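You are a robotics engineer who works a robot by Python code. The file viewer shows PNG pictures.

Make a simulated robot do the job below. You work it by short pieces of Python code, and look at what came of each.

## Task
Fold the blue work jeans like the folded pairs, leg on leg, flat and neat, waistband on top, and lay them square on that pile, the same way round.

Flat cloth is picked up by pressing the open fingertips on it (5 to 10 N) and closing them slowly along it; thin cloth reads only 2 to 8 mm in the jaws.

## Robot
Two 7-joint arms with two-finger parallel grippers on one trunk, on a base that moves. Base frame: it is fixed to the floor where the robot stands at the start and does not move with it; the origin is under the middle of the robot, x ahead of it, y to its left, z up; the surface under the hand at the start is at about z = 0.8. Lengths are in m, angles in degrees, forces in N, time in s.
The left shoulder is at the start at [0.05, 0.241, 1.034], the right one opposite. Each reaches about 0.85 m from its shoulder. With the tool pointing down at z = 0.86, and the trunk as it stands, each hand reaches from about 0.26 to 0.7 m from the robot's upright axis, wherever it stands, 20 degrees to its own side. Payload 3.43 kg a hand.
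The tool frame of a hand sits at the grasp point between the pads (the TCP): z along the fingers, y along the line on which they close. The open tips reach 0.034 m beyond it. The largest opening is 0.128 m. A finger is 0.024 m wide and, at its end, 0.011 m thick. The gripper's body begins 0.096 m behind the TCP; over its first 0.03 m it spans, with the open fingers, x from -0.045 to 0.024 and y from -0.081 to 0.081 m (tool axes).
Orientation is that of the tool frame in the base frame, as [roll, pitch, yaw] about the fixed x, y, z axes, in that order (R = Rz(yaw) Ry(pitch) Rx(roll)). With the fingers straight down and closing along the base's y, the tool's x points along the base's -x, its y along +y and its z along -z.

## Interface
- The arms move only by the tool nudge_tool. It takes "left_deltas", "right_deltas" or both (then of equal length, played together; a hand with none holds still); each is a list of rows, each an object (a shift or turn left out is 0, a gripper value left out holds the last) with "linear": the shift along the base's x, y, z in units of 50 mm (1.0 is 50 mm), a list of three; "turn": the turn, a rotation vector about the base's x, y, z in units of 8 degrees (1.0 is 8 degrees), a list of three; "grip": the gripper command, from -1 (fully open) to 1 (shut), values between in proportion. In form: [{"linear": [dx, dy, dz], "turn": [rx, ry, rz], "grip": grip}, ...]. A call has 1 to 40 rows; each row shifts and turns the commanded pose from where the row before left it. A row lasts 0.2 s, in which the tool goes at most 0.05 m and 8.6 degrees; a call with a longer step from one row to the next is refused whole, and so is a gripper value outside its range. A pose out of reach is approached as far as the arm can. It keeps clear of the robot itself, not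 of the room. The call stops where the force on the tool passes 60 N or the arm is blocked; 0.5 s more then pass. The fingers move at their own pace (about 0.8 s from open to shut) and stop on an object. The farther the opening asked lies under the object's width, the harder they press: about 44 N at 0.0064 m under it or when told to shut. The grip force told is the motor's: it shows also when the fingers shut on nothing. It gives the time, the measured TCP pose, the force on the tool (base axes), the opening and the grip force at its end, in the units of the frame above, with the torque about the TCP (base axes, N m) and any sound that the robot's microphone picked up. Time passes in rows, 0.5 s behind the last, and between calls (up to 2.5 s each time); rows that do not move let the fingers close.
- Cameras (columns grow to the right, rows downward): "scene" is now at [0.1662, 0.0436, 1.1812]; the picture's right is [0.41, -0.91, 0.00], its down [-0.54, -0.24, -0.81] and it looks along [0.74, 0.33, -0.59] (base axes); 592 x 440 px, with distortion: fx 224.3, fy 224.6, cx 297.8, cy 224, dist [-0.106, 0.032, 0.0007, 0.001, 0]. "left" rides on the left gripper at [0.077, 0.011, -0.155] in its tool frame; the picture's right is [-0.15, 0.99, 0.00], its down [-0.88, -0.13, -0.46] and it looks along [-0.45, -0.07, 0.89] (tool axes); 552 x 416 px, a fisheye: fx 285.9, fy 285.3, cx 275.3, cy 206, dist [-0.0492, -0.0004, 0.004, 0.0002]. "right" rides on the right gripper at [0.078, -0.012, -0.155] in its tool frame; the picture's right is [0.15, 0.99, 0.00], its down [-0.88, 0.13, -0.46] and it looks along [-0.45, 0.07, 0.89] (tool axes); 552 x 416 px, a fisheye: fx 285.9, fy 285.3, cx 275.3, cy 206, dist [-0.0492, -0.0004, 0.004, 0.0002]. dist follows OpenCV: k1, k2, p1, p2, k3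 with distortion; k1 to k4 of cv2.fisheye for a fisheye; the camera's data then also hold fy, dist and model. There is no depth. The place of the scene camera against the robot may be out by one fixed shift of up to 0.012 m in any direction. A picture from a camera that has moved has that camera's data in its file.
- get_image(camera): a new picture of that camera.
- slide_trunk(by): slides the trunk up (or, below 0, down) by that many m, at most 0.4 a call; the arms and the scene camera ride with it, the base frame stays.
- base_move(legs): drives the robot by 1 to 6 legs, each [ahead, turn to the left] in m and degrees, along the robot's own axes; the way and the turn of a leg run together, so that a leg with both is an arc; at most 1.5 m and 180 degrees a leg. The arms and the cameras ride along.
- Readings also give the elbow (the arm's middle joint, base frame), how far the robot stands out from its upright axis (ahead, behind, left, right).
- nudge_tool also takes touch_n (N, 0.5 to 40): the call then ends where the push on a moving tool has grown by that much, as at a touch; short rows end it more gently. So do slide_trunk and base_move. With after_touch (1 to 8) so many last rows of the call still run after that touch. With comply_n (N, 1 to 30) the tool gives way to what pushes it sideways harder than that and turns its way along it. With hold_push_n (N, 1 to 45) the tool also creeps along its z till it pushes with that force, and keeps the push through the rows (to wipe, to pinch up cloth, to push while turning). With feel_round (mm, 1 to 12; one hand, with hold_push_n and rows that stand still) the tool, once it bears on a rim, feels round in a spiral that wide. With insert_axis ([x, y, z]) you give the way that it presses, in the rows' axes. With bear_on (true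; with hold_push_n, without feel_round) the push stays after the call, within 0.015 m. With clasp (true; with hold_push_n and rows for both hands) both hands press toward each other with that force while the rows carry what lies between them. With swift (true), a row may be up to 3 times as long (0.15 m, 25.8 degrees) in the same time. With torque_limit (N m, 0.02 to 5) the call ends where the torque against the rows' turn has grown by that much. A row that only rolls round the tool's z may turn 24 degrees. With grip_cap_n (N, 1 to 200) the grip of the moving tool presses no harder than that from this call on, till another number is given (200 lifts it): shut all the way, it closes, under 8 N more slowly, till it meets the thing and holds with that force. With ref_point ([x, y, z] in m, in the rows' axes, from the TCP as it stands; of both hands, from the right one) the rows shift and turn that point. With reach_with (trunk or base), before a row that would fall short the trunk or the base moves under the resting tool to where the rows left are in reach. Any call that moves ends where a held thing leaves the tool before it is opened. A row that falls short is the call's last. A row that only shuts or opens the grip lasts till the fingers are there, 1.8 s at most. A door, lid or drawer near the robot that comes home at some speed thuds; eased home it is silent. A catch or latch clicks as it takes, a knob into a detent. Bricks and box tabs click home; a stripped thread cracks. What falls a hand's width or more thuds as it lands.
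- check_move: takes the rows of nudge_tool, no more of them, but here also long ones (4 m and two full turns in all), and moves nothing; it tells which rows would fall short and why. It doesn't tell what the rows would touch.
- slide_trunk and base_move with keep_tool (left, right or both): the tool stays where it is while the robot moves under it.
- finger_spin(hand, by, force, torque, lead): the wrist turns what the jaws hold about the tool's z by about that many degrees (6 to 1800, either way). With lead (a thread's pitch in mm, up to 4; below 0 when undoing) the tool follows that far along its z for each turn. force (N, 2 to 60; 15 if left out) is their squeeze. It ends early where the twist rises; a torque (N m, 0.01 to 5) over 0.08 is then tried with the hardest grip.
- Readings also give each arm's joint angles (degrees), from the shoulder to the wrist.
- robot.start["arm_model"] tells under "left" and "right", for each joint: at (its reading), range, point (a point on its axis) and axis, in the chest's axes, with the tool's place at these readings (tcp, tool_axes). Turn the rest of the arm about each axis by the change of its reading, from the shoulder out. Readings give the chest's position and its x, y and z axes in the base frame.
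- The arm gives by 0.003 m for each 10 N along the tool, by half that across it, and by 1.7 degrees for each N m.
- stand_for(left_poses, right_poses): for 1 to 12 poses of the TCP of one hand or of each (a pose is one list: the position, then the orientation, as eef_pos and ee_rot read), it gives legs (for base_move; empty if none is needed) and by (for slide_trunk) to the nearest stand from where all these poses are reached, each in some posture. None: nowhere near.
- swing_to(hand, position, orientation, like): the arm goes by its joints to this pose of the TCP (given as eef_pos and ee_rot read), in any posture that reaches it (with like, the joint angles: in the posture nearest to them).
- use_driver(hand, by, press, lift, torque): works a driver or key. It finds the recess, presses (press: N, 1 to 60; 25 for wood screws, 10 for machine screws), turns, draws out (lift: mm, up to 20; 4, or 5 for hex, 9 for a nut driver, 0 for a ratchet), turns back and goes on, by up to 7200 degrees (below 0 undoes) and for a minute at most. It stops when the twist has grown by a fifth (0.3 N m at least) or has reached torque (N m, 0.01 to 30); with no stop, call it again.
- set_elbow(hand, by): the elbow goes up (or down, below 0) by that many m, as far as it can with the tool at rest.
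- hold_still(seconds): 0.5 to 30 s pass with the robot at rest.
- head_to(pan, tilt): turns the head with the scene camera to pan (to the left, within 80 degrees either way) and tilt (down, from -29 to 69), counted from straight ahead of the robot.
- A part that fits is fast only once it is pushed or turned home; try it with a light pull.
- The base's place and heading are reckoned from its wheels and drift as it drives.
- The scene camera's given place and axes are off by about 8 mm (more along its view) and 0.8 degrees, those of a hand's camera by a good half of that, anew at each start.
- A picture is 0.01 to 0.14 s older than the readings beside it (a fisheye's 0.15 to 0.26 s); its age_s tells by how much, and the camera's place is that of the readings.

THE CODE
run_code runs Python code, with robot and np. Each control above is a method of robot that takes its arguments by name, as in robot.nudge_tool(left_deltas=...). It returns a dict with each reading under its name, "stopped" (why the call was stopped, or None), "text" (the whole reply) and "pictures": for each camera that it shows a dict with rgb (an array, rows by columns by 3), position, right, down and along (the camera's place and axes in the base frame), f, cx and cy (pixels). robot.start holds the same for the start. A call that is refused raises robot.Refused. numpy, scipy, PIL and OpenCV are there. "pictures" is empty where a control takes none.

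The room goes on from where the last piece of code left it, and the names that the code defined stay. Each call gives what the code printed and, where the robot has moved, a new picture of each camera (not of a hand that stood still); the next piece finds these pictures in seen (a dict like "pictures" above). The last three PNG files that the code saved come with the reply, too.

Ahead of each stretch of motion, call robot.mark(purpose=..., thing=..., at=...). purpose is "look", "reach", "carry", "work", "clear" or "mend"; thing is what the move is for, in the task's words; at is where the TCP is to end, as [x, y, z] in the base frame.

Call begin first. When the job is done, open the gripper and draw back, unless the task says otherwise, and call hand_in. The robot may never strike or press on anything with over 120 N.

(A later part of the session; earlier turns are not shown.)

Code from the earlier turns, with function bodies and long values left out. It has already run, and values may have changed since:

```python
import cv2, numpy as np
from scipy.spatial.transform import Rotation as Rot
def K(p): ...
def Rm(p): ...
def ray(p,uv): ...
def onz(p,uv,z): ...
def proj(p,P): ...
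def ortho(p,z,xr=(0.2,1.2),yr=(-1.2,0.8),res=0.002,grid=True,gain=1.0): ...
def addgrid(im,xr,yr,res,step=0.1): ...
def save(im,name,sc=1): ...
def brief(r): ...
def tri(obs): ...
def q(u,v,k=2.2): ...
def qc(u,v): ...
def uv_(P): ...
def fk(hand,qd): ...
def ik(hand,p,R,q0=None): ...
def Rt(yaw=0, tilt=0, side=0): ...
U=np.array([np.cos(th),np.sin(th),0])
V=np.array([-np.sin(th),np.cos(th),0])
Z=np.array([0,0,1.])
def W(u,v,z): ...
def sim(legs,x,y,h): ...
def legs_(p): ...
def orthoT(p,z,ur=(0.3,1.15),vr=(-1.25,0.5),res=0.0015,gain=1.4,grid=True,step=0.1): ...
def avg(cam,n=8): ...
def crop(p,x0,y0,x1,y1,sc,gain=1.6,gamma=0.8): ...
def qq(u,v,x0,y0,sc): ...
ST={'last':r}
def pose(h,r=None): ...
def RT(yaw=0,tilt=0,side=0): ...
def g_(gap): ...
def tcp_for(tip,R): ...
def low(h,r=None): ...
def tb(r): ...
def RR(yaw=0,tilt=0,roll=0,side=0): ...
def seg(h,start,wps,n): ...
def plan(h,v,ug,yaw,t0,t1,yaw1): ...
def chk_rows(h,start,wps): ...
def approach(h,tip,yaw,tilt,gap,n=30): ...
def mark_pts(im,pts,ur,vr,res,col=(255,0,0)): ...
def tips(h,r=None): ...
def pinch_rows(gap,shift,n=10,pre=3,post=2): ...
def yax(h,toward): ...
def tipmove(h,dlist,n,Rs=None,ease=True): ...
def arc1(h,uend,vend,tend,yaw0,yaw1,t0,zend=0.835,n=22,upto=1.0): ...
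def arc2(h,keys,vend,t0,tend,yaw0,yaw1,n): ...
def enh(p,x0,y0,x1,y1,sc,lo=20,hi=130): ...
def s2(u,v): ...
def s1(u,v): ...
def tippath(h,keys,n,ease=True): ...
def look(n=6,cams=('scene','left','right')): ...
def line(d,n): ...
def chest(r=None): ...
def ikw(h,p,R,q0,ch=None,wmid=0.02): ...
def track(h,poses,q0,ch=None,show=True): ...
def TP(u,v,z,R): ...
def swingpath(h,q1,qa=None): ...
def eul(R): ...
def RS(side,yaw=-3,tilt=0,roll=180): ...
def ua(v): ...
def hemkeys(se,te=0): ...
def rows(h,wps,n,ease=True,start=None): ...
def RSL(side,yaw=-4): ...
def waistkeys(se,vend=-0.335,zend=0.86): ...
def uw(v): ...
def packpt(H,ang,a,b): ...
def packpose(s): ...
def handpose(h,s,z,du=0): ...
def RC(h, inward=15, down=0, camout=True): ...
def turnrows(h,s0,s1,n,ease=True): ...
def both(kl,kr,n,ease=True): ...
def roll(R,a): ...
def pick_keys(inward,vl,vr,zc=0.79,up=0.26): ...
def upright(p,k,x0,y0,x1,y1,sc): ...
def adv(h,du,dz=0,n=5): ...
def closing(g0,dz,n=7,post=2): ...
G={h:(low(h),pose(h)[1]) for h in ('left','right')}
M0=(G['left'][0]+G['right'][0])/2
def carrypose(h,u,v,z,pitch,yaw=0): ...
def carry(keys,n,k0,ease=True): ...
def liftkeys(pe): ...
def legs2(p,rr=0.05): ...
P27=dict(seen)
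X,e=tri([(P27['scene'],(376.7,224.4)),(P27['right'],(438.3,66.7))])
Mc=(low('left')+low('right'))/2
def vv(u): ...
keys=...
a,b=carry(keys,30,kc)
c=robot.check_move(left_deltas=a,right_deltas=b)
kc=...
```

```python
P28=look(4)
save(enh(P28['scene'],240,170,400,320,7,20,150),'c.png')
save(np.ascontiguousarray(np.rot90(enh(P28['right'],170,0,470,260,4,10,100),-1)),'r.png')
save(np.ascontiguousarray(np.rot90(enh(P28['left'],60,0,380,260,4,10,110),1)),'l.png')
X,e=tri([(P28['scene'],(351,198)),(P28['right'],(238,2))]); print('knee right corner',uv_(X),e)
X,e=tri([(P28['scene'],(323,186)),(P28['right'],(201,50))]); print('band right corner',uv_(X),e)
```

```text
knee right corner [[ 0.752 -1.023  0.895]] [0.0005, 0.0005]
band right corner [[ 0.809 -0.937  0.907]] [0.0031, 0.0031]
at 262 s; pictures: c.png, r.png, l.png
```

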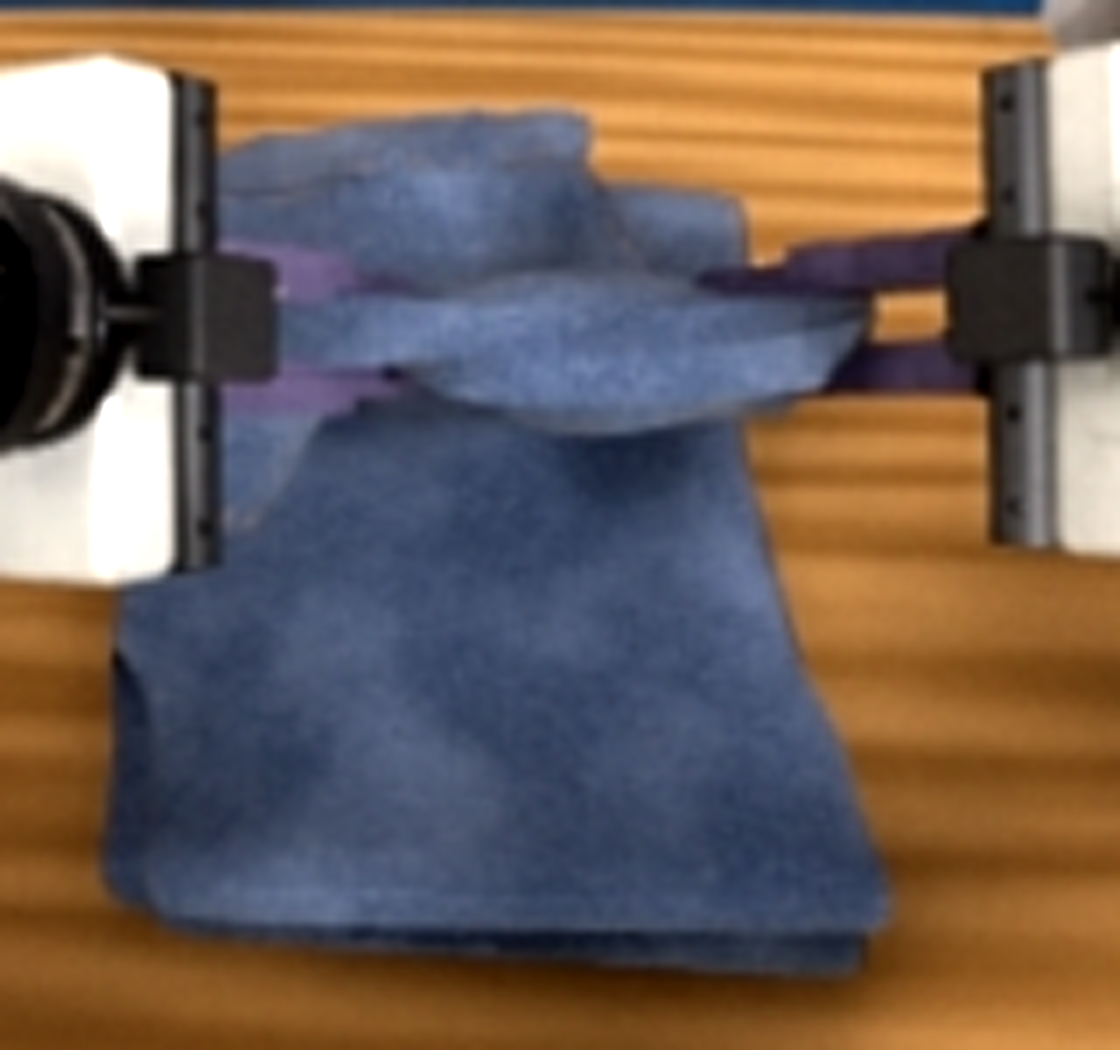

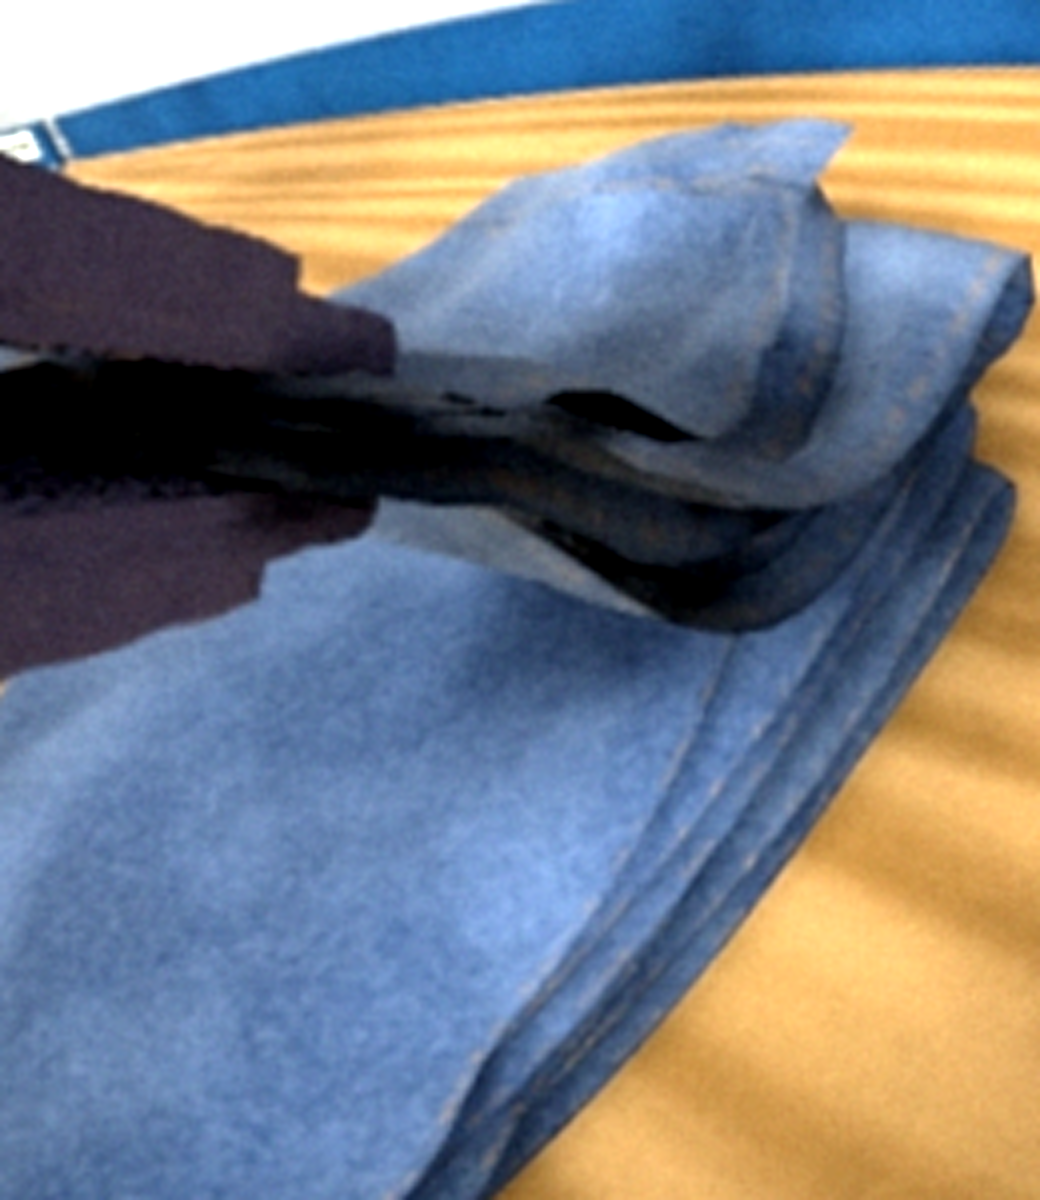

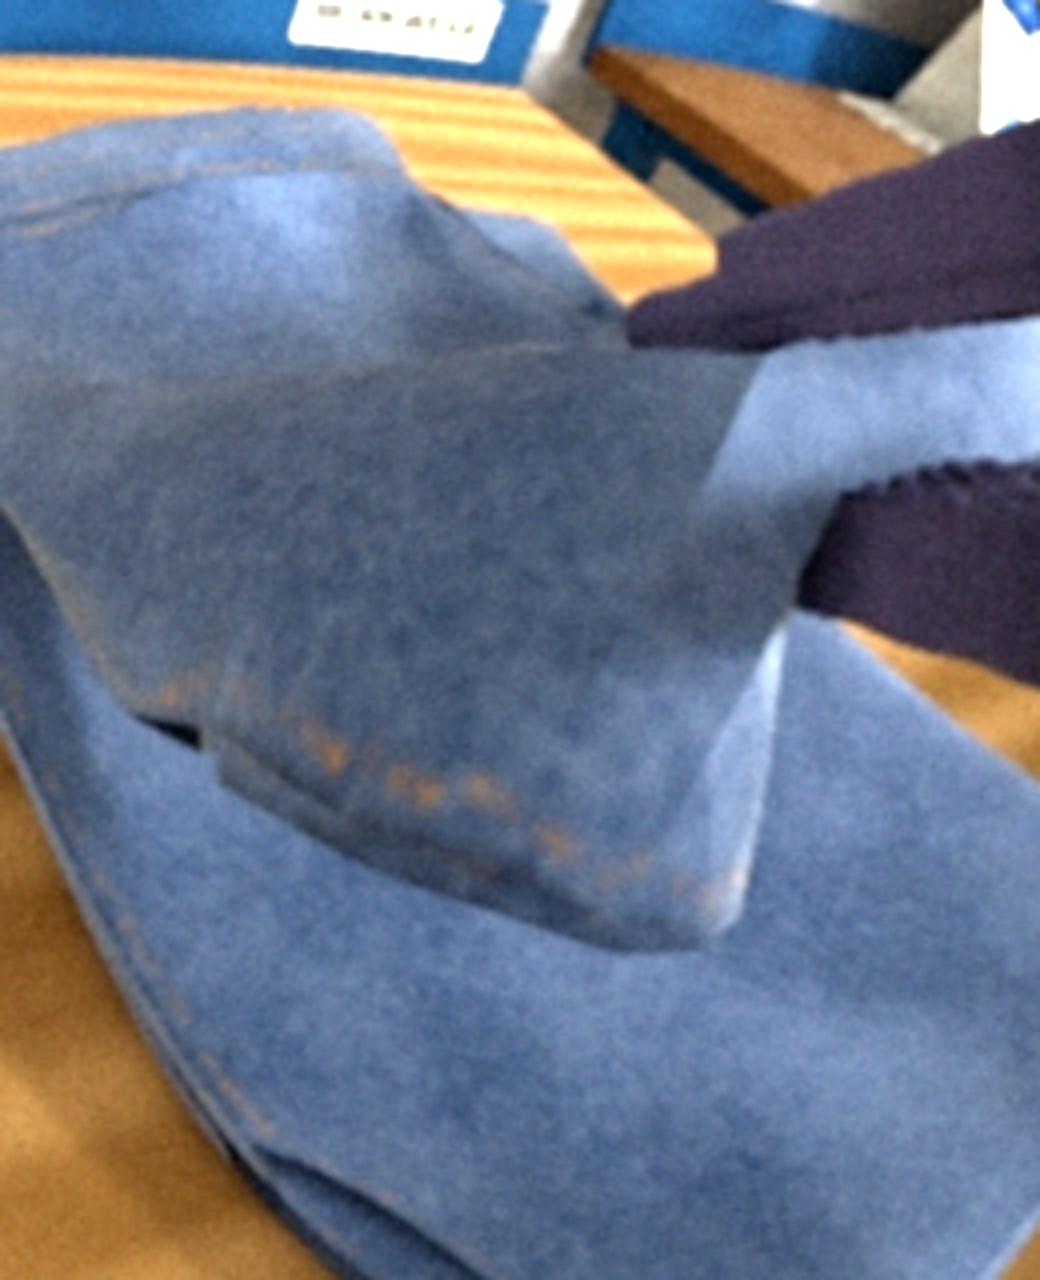

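```python
keys=[(0.14,0.65,vv(0.65)+0.004,1.028,46,2.5),(0.27,0.725,vv(0.725)+0.012,1.085,43,2.5),(0.40,0.785,vv(0.785)+0.023,1.128,38,2.5),(0.52,0.76,vv(0.76)+0.022,1.088,41,2.5),(0.62,0.71,vv(0.71)+0.017,1.055,46,2.5),(0.75,0.645,vv(0.645)+0.011,1.012,47,2.5),(0.89,0.583,vv(0.583)+0.006,0.957,40,2.5),(1,0.545,vv(0.545)+0.003,0.918,28,2.5)]
a,b=carry(keys,28,kc)
c=robot.check_move(left_deltas=a,right_deltas=b); print(c['text'],len(a))
if 'every row' in c['text']:
    robot.mark(purpose='carry',thing='folded blue work jeans, square onto the pile',at=carrypose('right',*keys[-1][1:])[0].round(3).tolist())
    r=robot.nudge_tool(left_deltas=a,right_deltas=b); tb(r); kc=keys[-1][1:]
    P29=look(4)
    save(enh(P29['scene'],240,170,400,320,7,20,150),'c.png')
    save(np.ascontiguousarray(np.rot90(enh(P29['right'],170,0,470,260,4,10,100),-1)),'r.png')
    save(np.ascontiguousarray(np.rot90(enh(P29['left'],60,0,380,260,4,10,110),1)),'l.png')
```

```text
every row is in reach 28
stopped: None t 268.0
  left tip uvz [ 0.5416 -0.8358  0.9172] F [1.4, 0.1, 1.4] gap 0.0166 gf 33.4 q [32.1, 31.7, -48.1, 120.4, 15.3, -55.5, -41.0] elbow [0.257, -0.434, 0.927]
  right tip uvz [ 0.5474 -0.9516  0.9185] F [2.0, 2.0, -2.7] gap 0.0144 gf 40.1 q [48.7, 55.6, -66.2, 120.9, 22.8, -35.5, -27.5] elbow [0.41, -1.299, 1.03]
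  chest [0.1267, -0.8566, 1.1501] base [0.1241, -0.8549, 10.2]
   ["left joints allow a turn about the tool's z of: [230.0, -110.0]", "right joints allow a turn about the tool's z of: [240.0, -230.0]"]
at 270 s; pictures: scene, right, left, c.png, r.png, l.png
```

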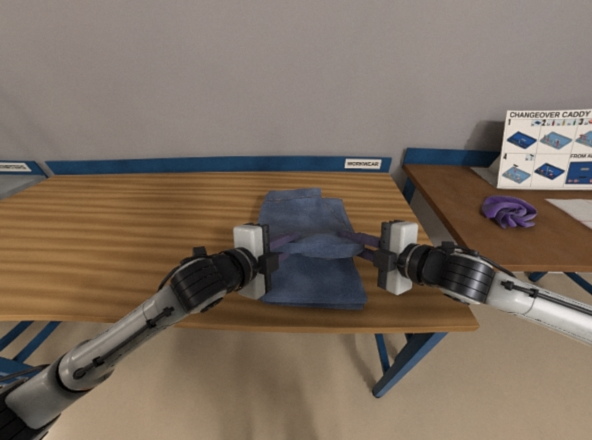

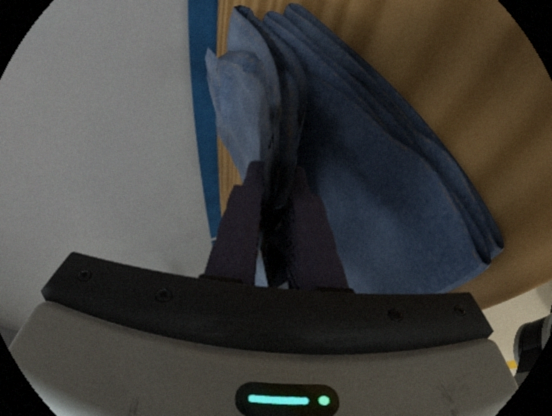

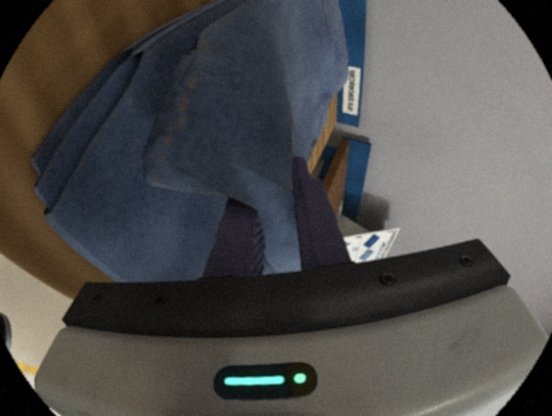

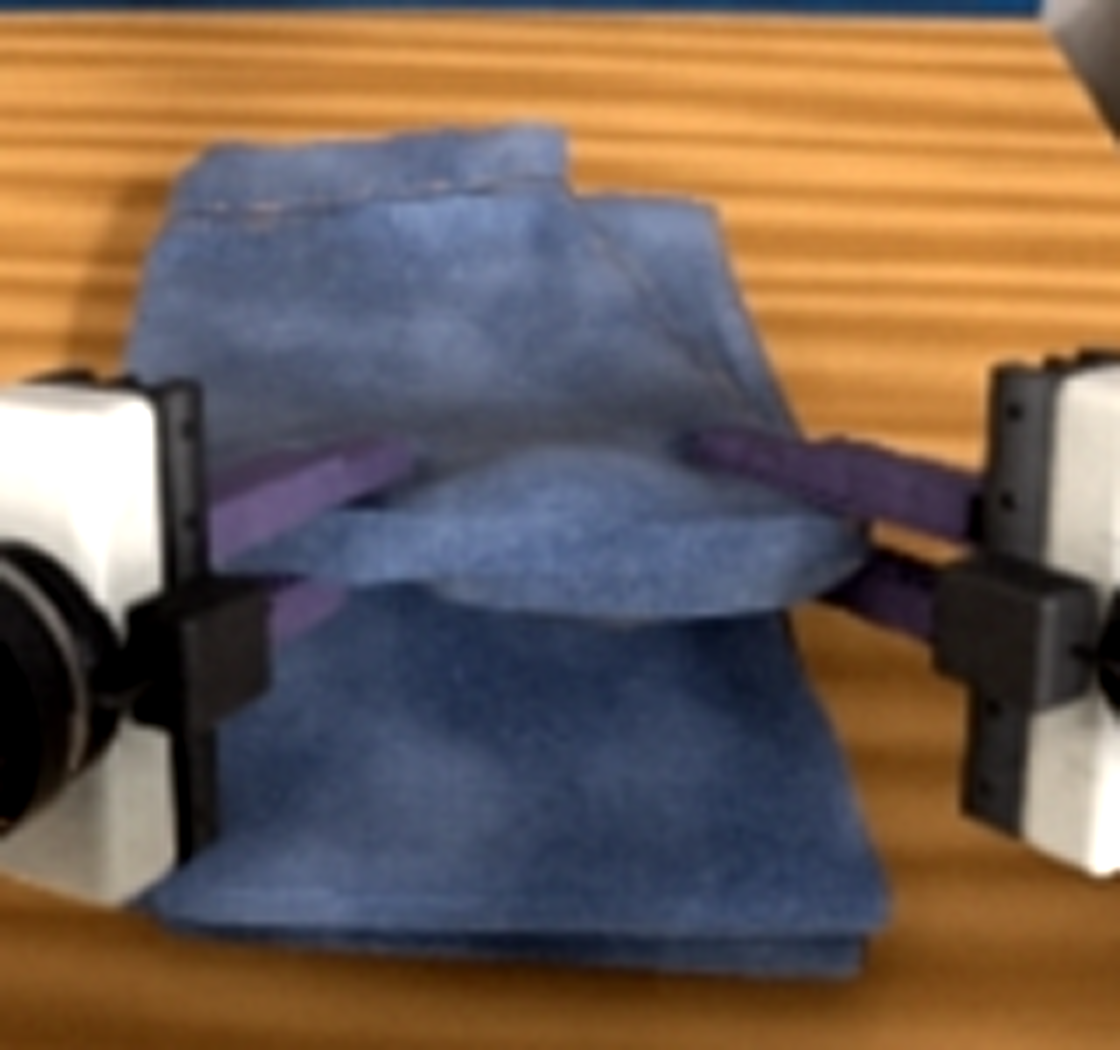

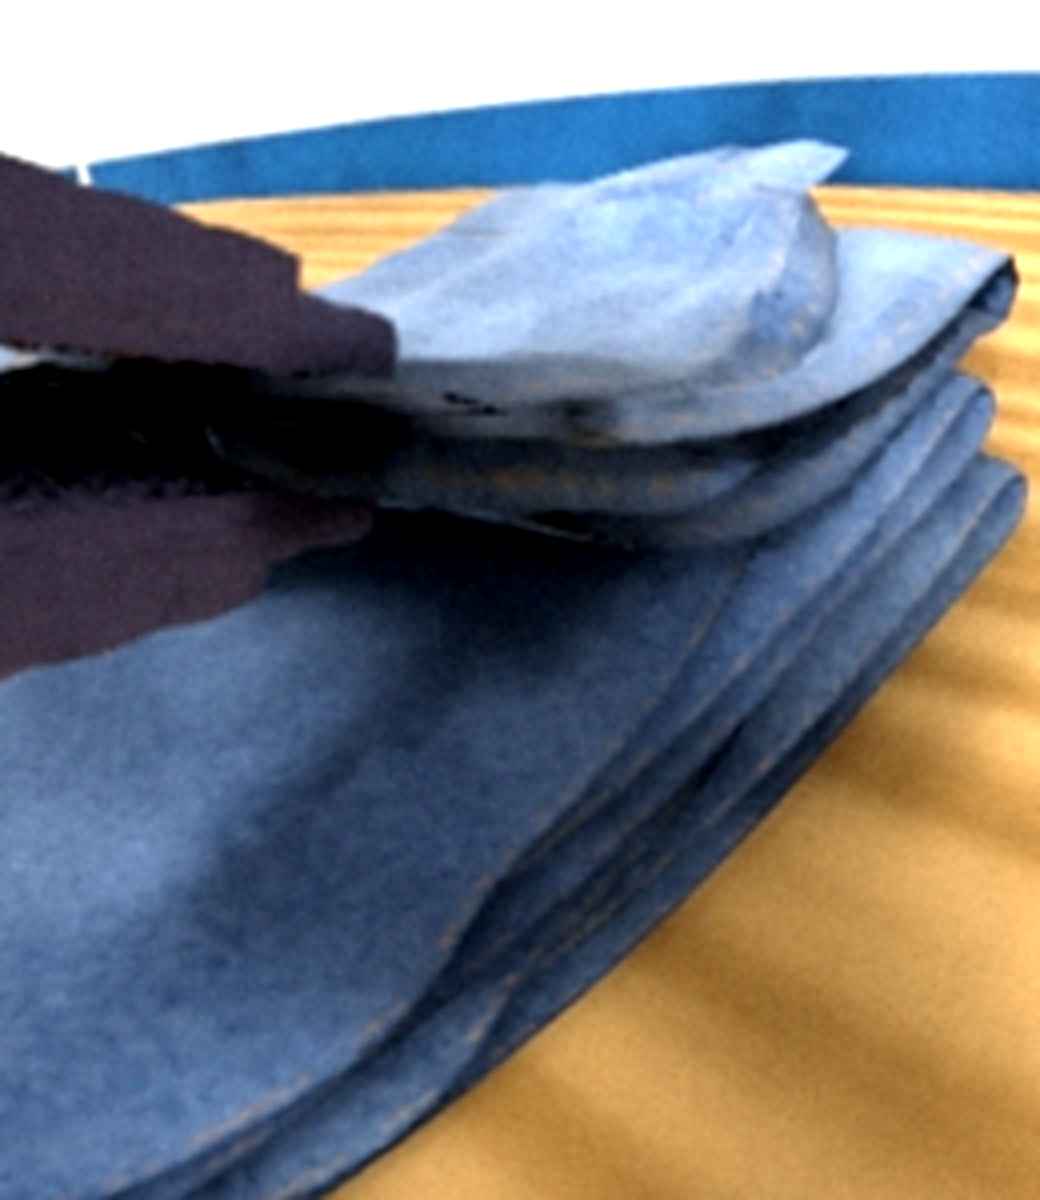

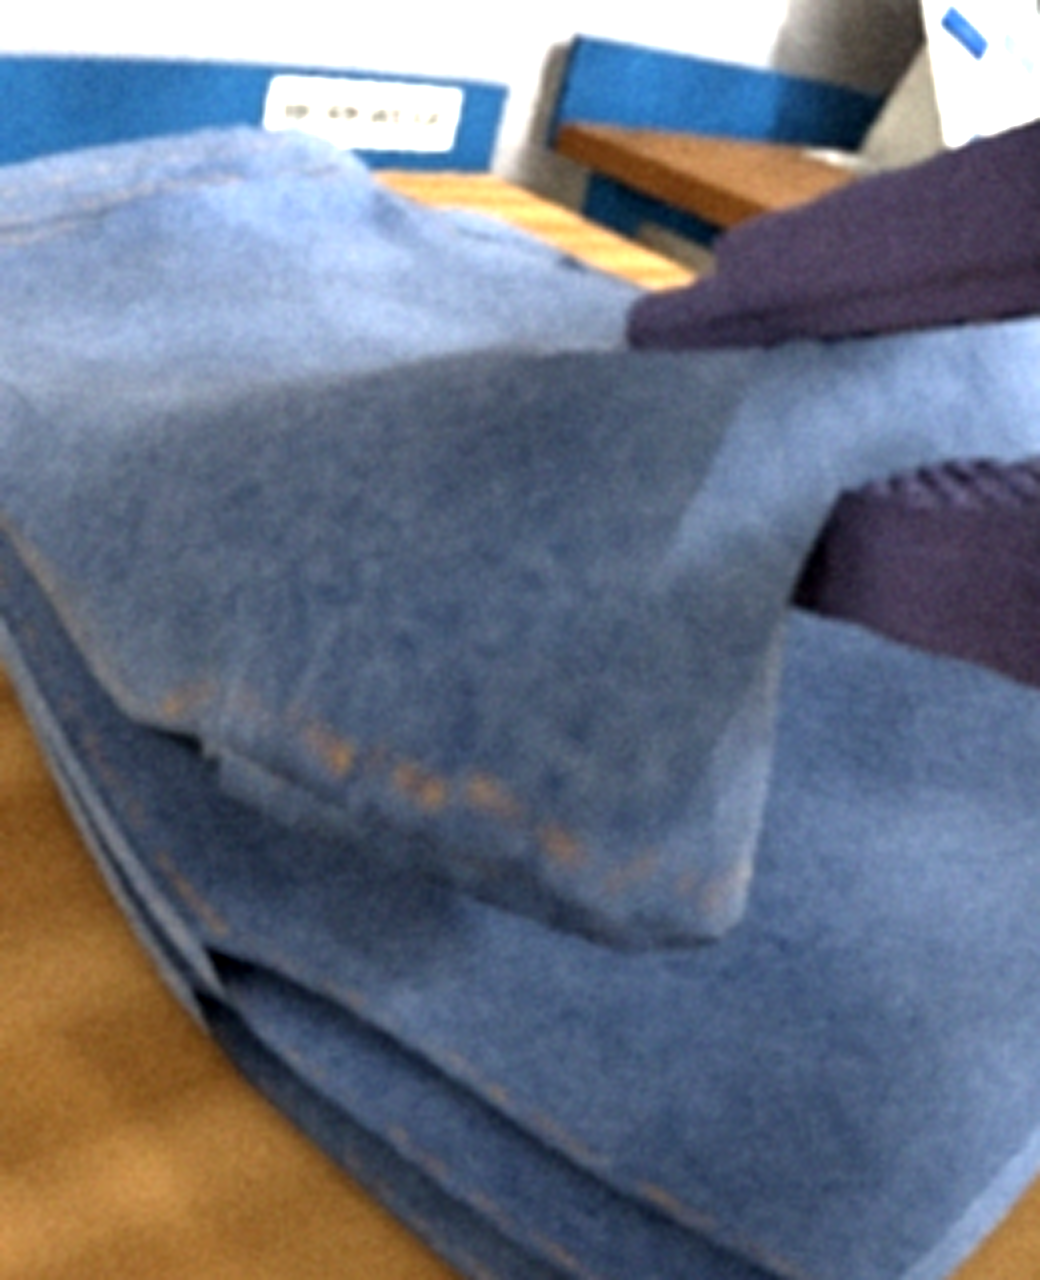

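```python
yl=pose('left')[1][:,1]; yl=yl*np.sign(yl[2])
rw=[{'grip':g_(0.042)},{'grip':g_(0.042),'linear':(0.004*yl/0.05).tolist()},{'grip':g_(0.042)}]+line(W(-0.003,0.056,0)+0.004*yl,7)+[{'grip':g_(0.025),'linear':(-0.008*yl/0.05).tolist()},{'grip':1.0},{'grip':1.0}]
c=robot.check_move(left_deltas=rw); print(c['text'])
if 'every row' in c['text']:
    robot.mark(purpose='work',thing='lift the drooping corner of the folded jeans',at=(pose('left')[0]+W(-0.003,0.056,0)).round(3).tolist())
    r=robot.nudge_tool(left_deltas=rw); tb(r)
    P30=look(4,cams=('scene','left'))
    save(enh(P30['scene'],220,170,400,320,6.5,20,150),'c.png')
    save(np.ascontiguousarray(np.rot90(enh(P30['left'],60,0,380,290,3.6,10,110),1)),'l.png')
```

```text
every row is in reach
stopped: None t 274.7
  left tip uvz [ 0.5378 -0.78    0.9179] F [-0.5, -3.8, 2.4] gap 0.011 gf 44.4 q [29.4, 42.7, -44.2, 123.3, 22.2, -48.6, -42.0] elbow [0.221, -0.39, 0.95]
  right tip uvz [ 0.5479 -0.9501  0.9182] F [2.0, 3.8, -3.5] gap 0.0144 gf 39.9 q [48.7, 55.2, -66.2, 120.7, 22.7, -35.8, -27.5] elbow [0.411, -1.297, 1.029]
  chest [0.1264, -0.8566, 1.15] base [0.1241, -0.8549, 10.2]
   ["left joints allow a turn about the tool's z of: [220.0, -140.0]"]
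at 280 s; pictures: scene, left, c.png, l.png
```

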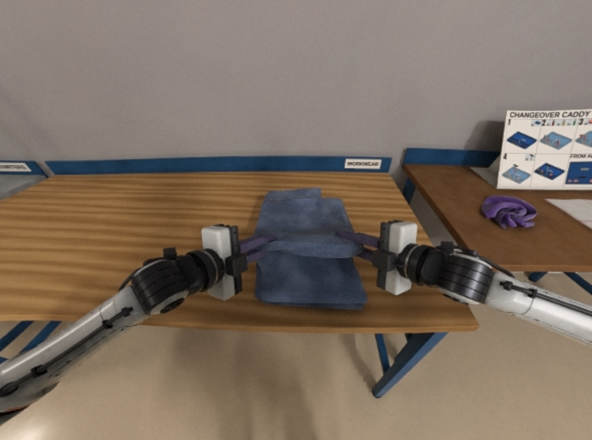

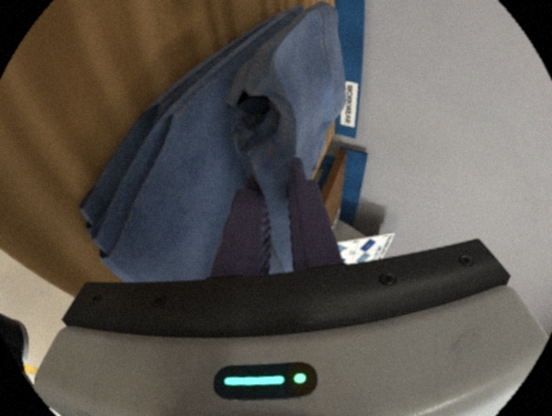

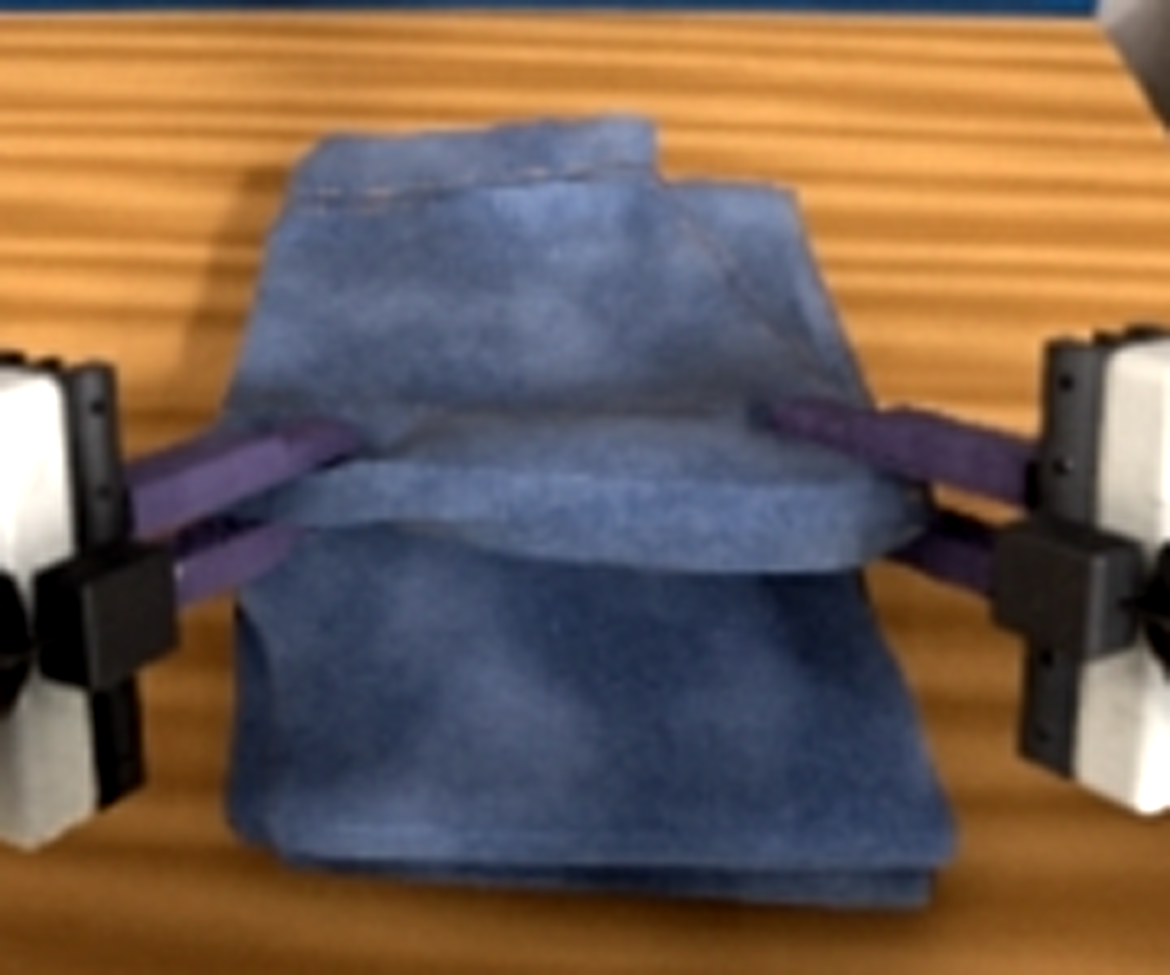

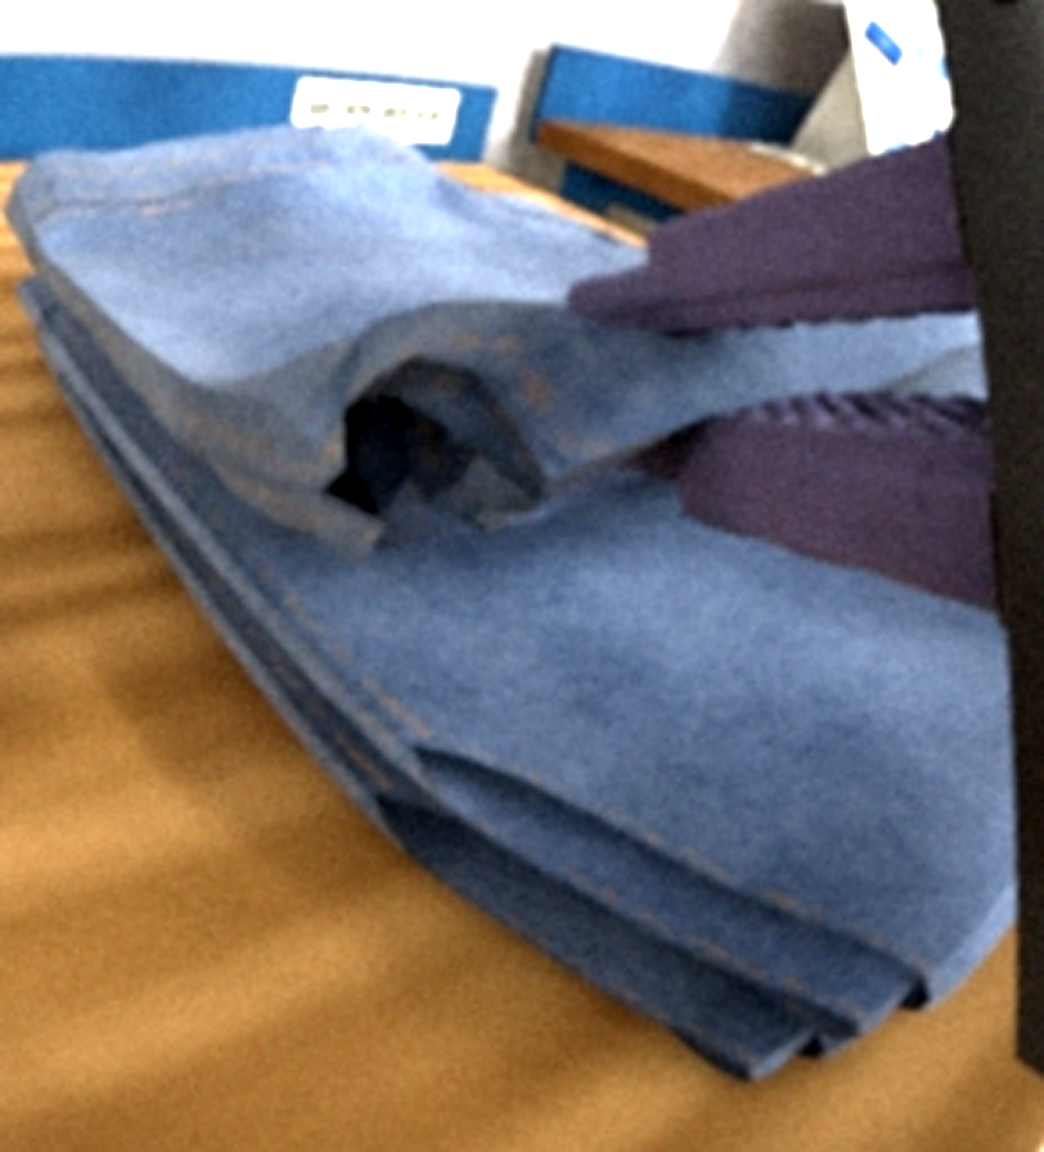

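```python
ps=look(4,('scene','left','right')) if True else None
```

```text
at 280 s; pictures: none, as the robot has not moved
```

```python
save(cv2.resize(ps['scene']['rgb'],None,fx=2,fy=2,interpolation=cv2.INTER_CUBIC),'s.png')
save(enh(ps['left'],0,0,552,416,2,10,170),'l.png'); save(enh(ps['right'],0,0,552,416,2,10,170),'r.png')
tb(ST['last']); print(G,M0,kc)
```

```text
stopped: None t 274.7
  left tip uvz [ 0.5378 -0.78    0.9179] F [-0.5, -3.8, 2.4] gap 0.011 gf 44.4 q [29.4, 42.7, -44.2, 123.3, 22.2, -48.6, -42.0] elbow [0.221, -0.39, 0.95]
  right tip uvz [ 0.5479 -0.9501  0.9182] F [2.0, 3.8, -3.5] gap 0.0144 gf 39.9 q [48.7, 55.2, -66.2, 120.7, 22.7, -35.8, -27.5] elbow [0.411, -1.297, 1.029]
  chest [0.1264, -0.8566, 1.15] base [0.1241, -0.8549, 10.2]
   ["left joints allow a turn about the tool's z of: [220.0, -140.0]"]
{'left': (array([ 0.37890784, -0.14534024,  0.80923736]), array([[ 3.45297673e-01, -7.15450813e-03,  9.38465945e-01],
       [ 9.38491593e-01,  7.72678030e-04, -3.45301219e-01],
       [ 1.74532837e-03,  9.99974108e-01,  6.98124966e-03]])), 'right': (array([ 0.39758346, -0.25999085,  0.80858132]), array([[ 0.64144963, -0.00267791,  0.76716048],
       [-0.76716515, -0.00223908,  0.64144572],
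       [ 0.        , -0.99999391, -0.00349065]]))} [ 0.38824565 -0.20266554  0.80890934] (0.545, -0.89424, 0.918, 28, 2.5)
at 280 s; pictures: s.png, l.png, r.png
```

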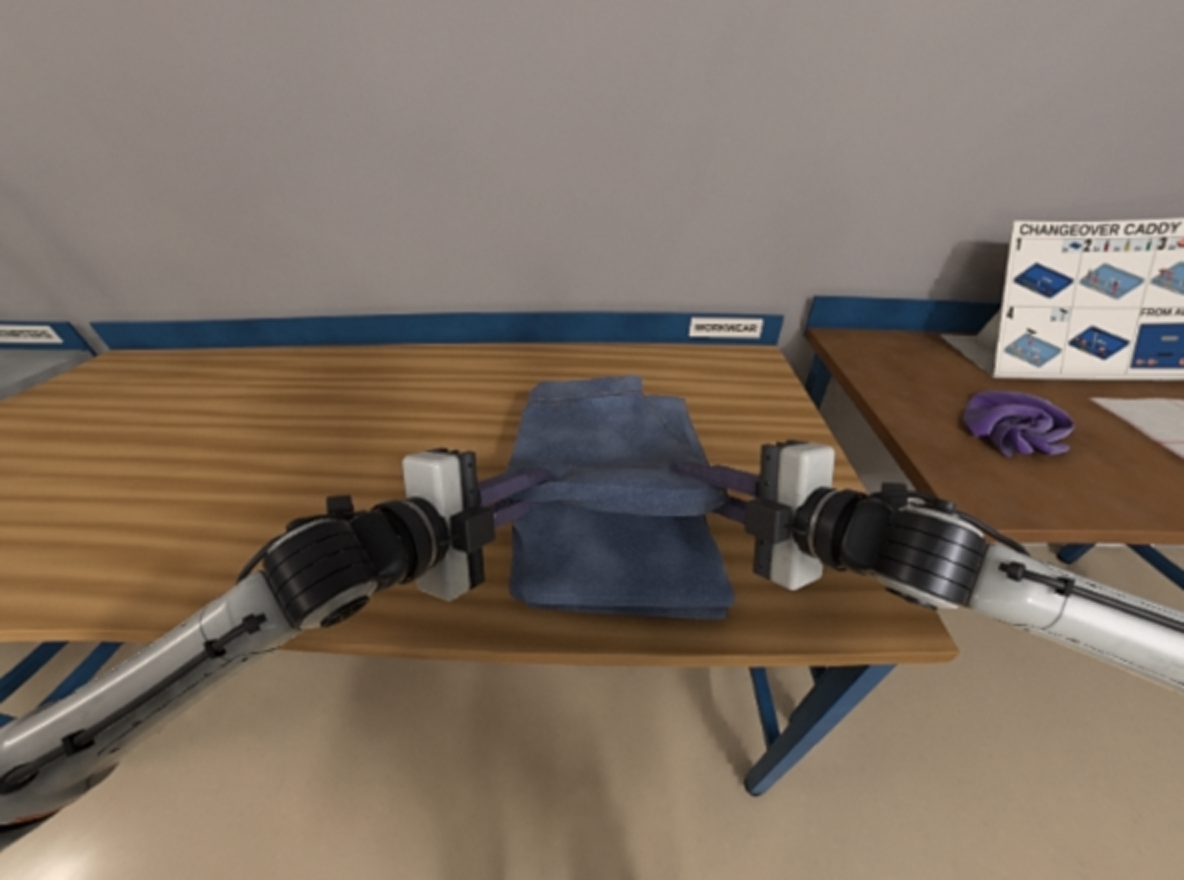

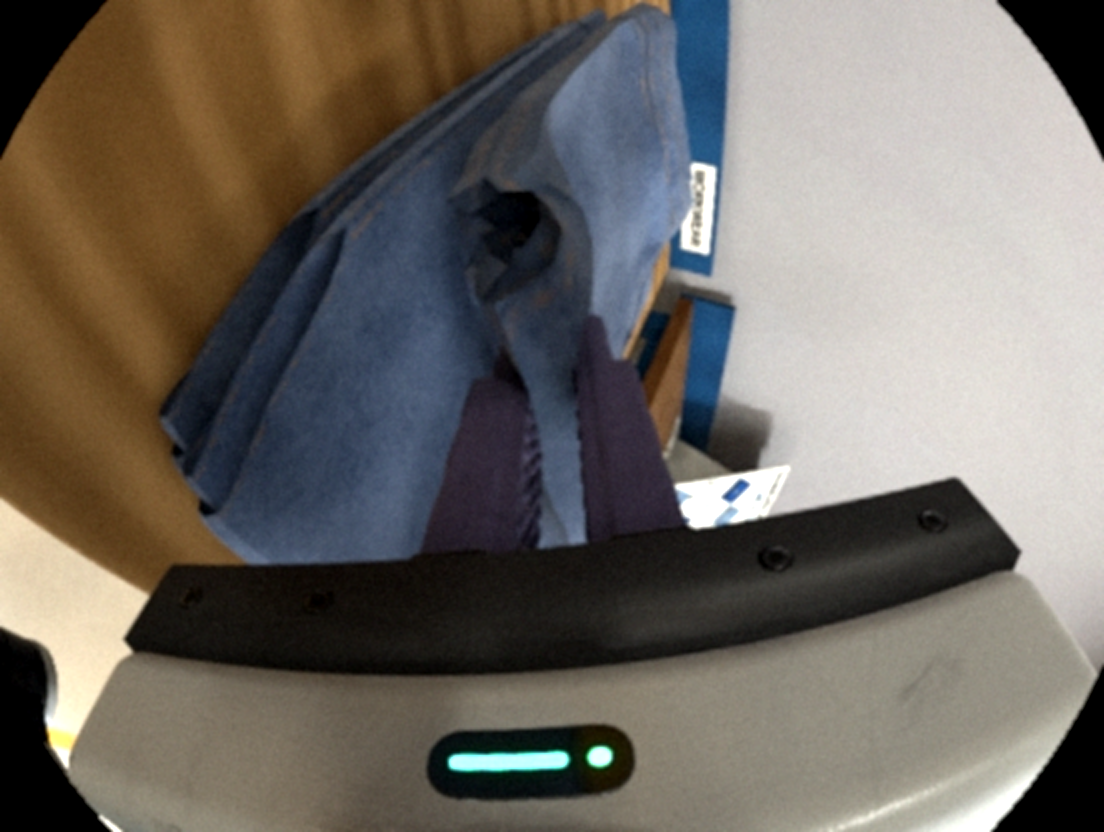

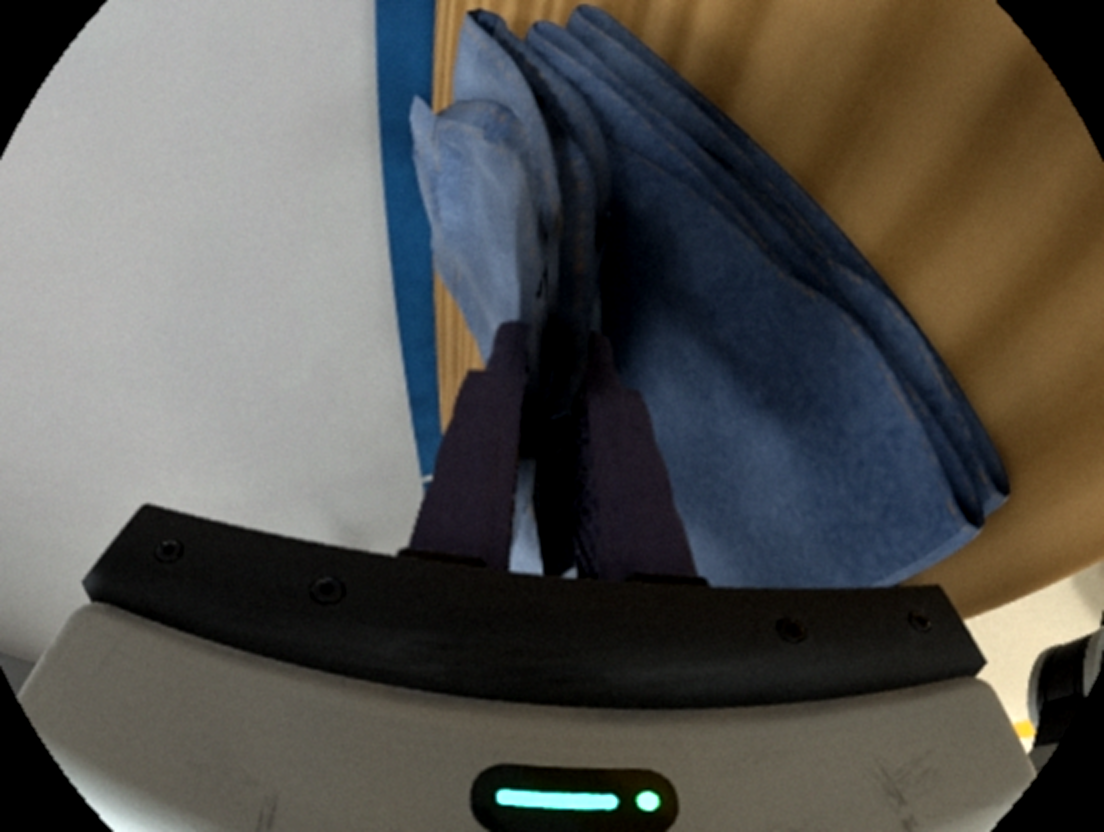

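```python
Q=Rot.from_rotvec(Z*np.radians(2.5)).as_matrix()@Rot.from_rotvec(V*np.radians(28)).as_matrix()
Mn=(low('left')+low('right'))/2
M0=Mn.copy()
G={h:(M0+Q.T@(low(h)-Mn),Q.T@pose(h)[1]) for h in ('left','right')}
kc=(Mn@U,Mn@V,Mn[2],28,2.5); print(kc)
keys=[(0.5,0.520,kc[1]-0.003,0.892,23,2.0),(1,0.503,kc[1]-0.005,0.866,17,1.5)]
a,b=carry(keys,12,kc)
c=robot.check_move(left_deltas=a,right_deltas=b); print(c['text'][:400])
for h in ('left','right'):
    p,R=carrypose(h,*keys[-1][1:])
    cs=np.array([p+R@np.array([x,y,z]) for x in(-0.045,0.024) for y in (-0.081,0.081) for z in (-0.096,-0.126)])
    cs=cs[cs[:,2]<0.86]
    print(h,np.round(np.c_[cs@U,cs@V,cs[:,2]],3))
if 'every row' in c['text']:
    robot.mark(purpose='carry',thing='folded blue work jeans',at=list(map(float,carrypose('left',*keys[-1][1:])[0])))
    r=robot.nudge_tool(left_deltas=a,right_deltas=b); tb(r); kc=keys[-1][1:]
    ps=look(4)
    save(enh(ps['scene'],200,150,420,340,5,10,170),'s.png')
    save(enh(ps['left'],0,0,552,300,2,10,170),'l.png'); save(enh(ps['right'],0,0,552,300,2,10,170),'r.png')
```

```text
(np.float64(0.5428604962125441), np.float64(-0.8650332002731264), np.float64(0.9180607162449272), 28, 2.5)
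every row is in reach
left [[ 0.346 -0.762  0.829]
 [ 0.321 -0.748  0.836]
 [ 0.377 -0.702  0.818]
 [ 0.352 -0.687  0.826]]
right [[ 0.354 -0.985  0.829]
 [ 0.33  -1.     0.837]
 [ 0.388 -1.044  0.819]
 [ 0.364 -1.059  0.827]]
stopped: None t 283.0
  left tip uvz [ 0.5011 -0.785   0.8705] F [2.6, -4.0, 8.0] gap 0.0108 gf 44.1 q [7.8, 39.9, -40.6, 122.5, -6.8, -30.1, -38.7] elbow [0.144, -0.416, 0.908]
  right tip uvz [ 0.5096 -0.9551  0.8725] F [7.7, 6.1, 6.0] gap 0.0142 gf 39.2 q [19.1, 52.3, -53.3, 121.6, -18.2, -26.9, -14.4] elbow [0.339, -1.3019, 0.963]
  chest [0.1262, -0.8566, 1.1501] base [0.1242, -0.8548, 10.2]
   ["left joints allow a turn about the tool's z of: [220.0, -140.0]", "right joints allow a turn about the tool's z of: [230.0, -220.0]"]
at 290 s; pictures: scene, right, left, s.png, l.png, r.png
```

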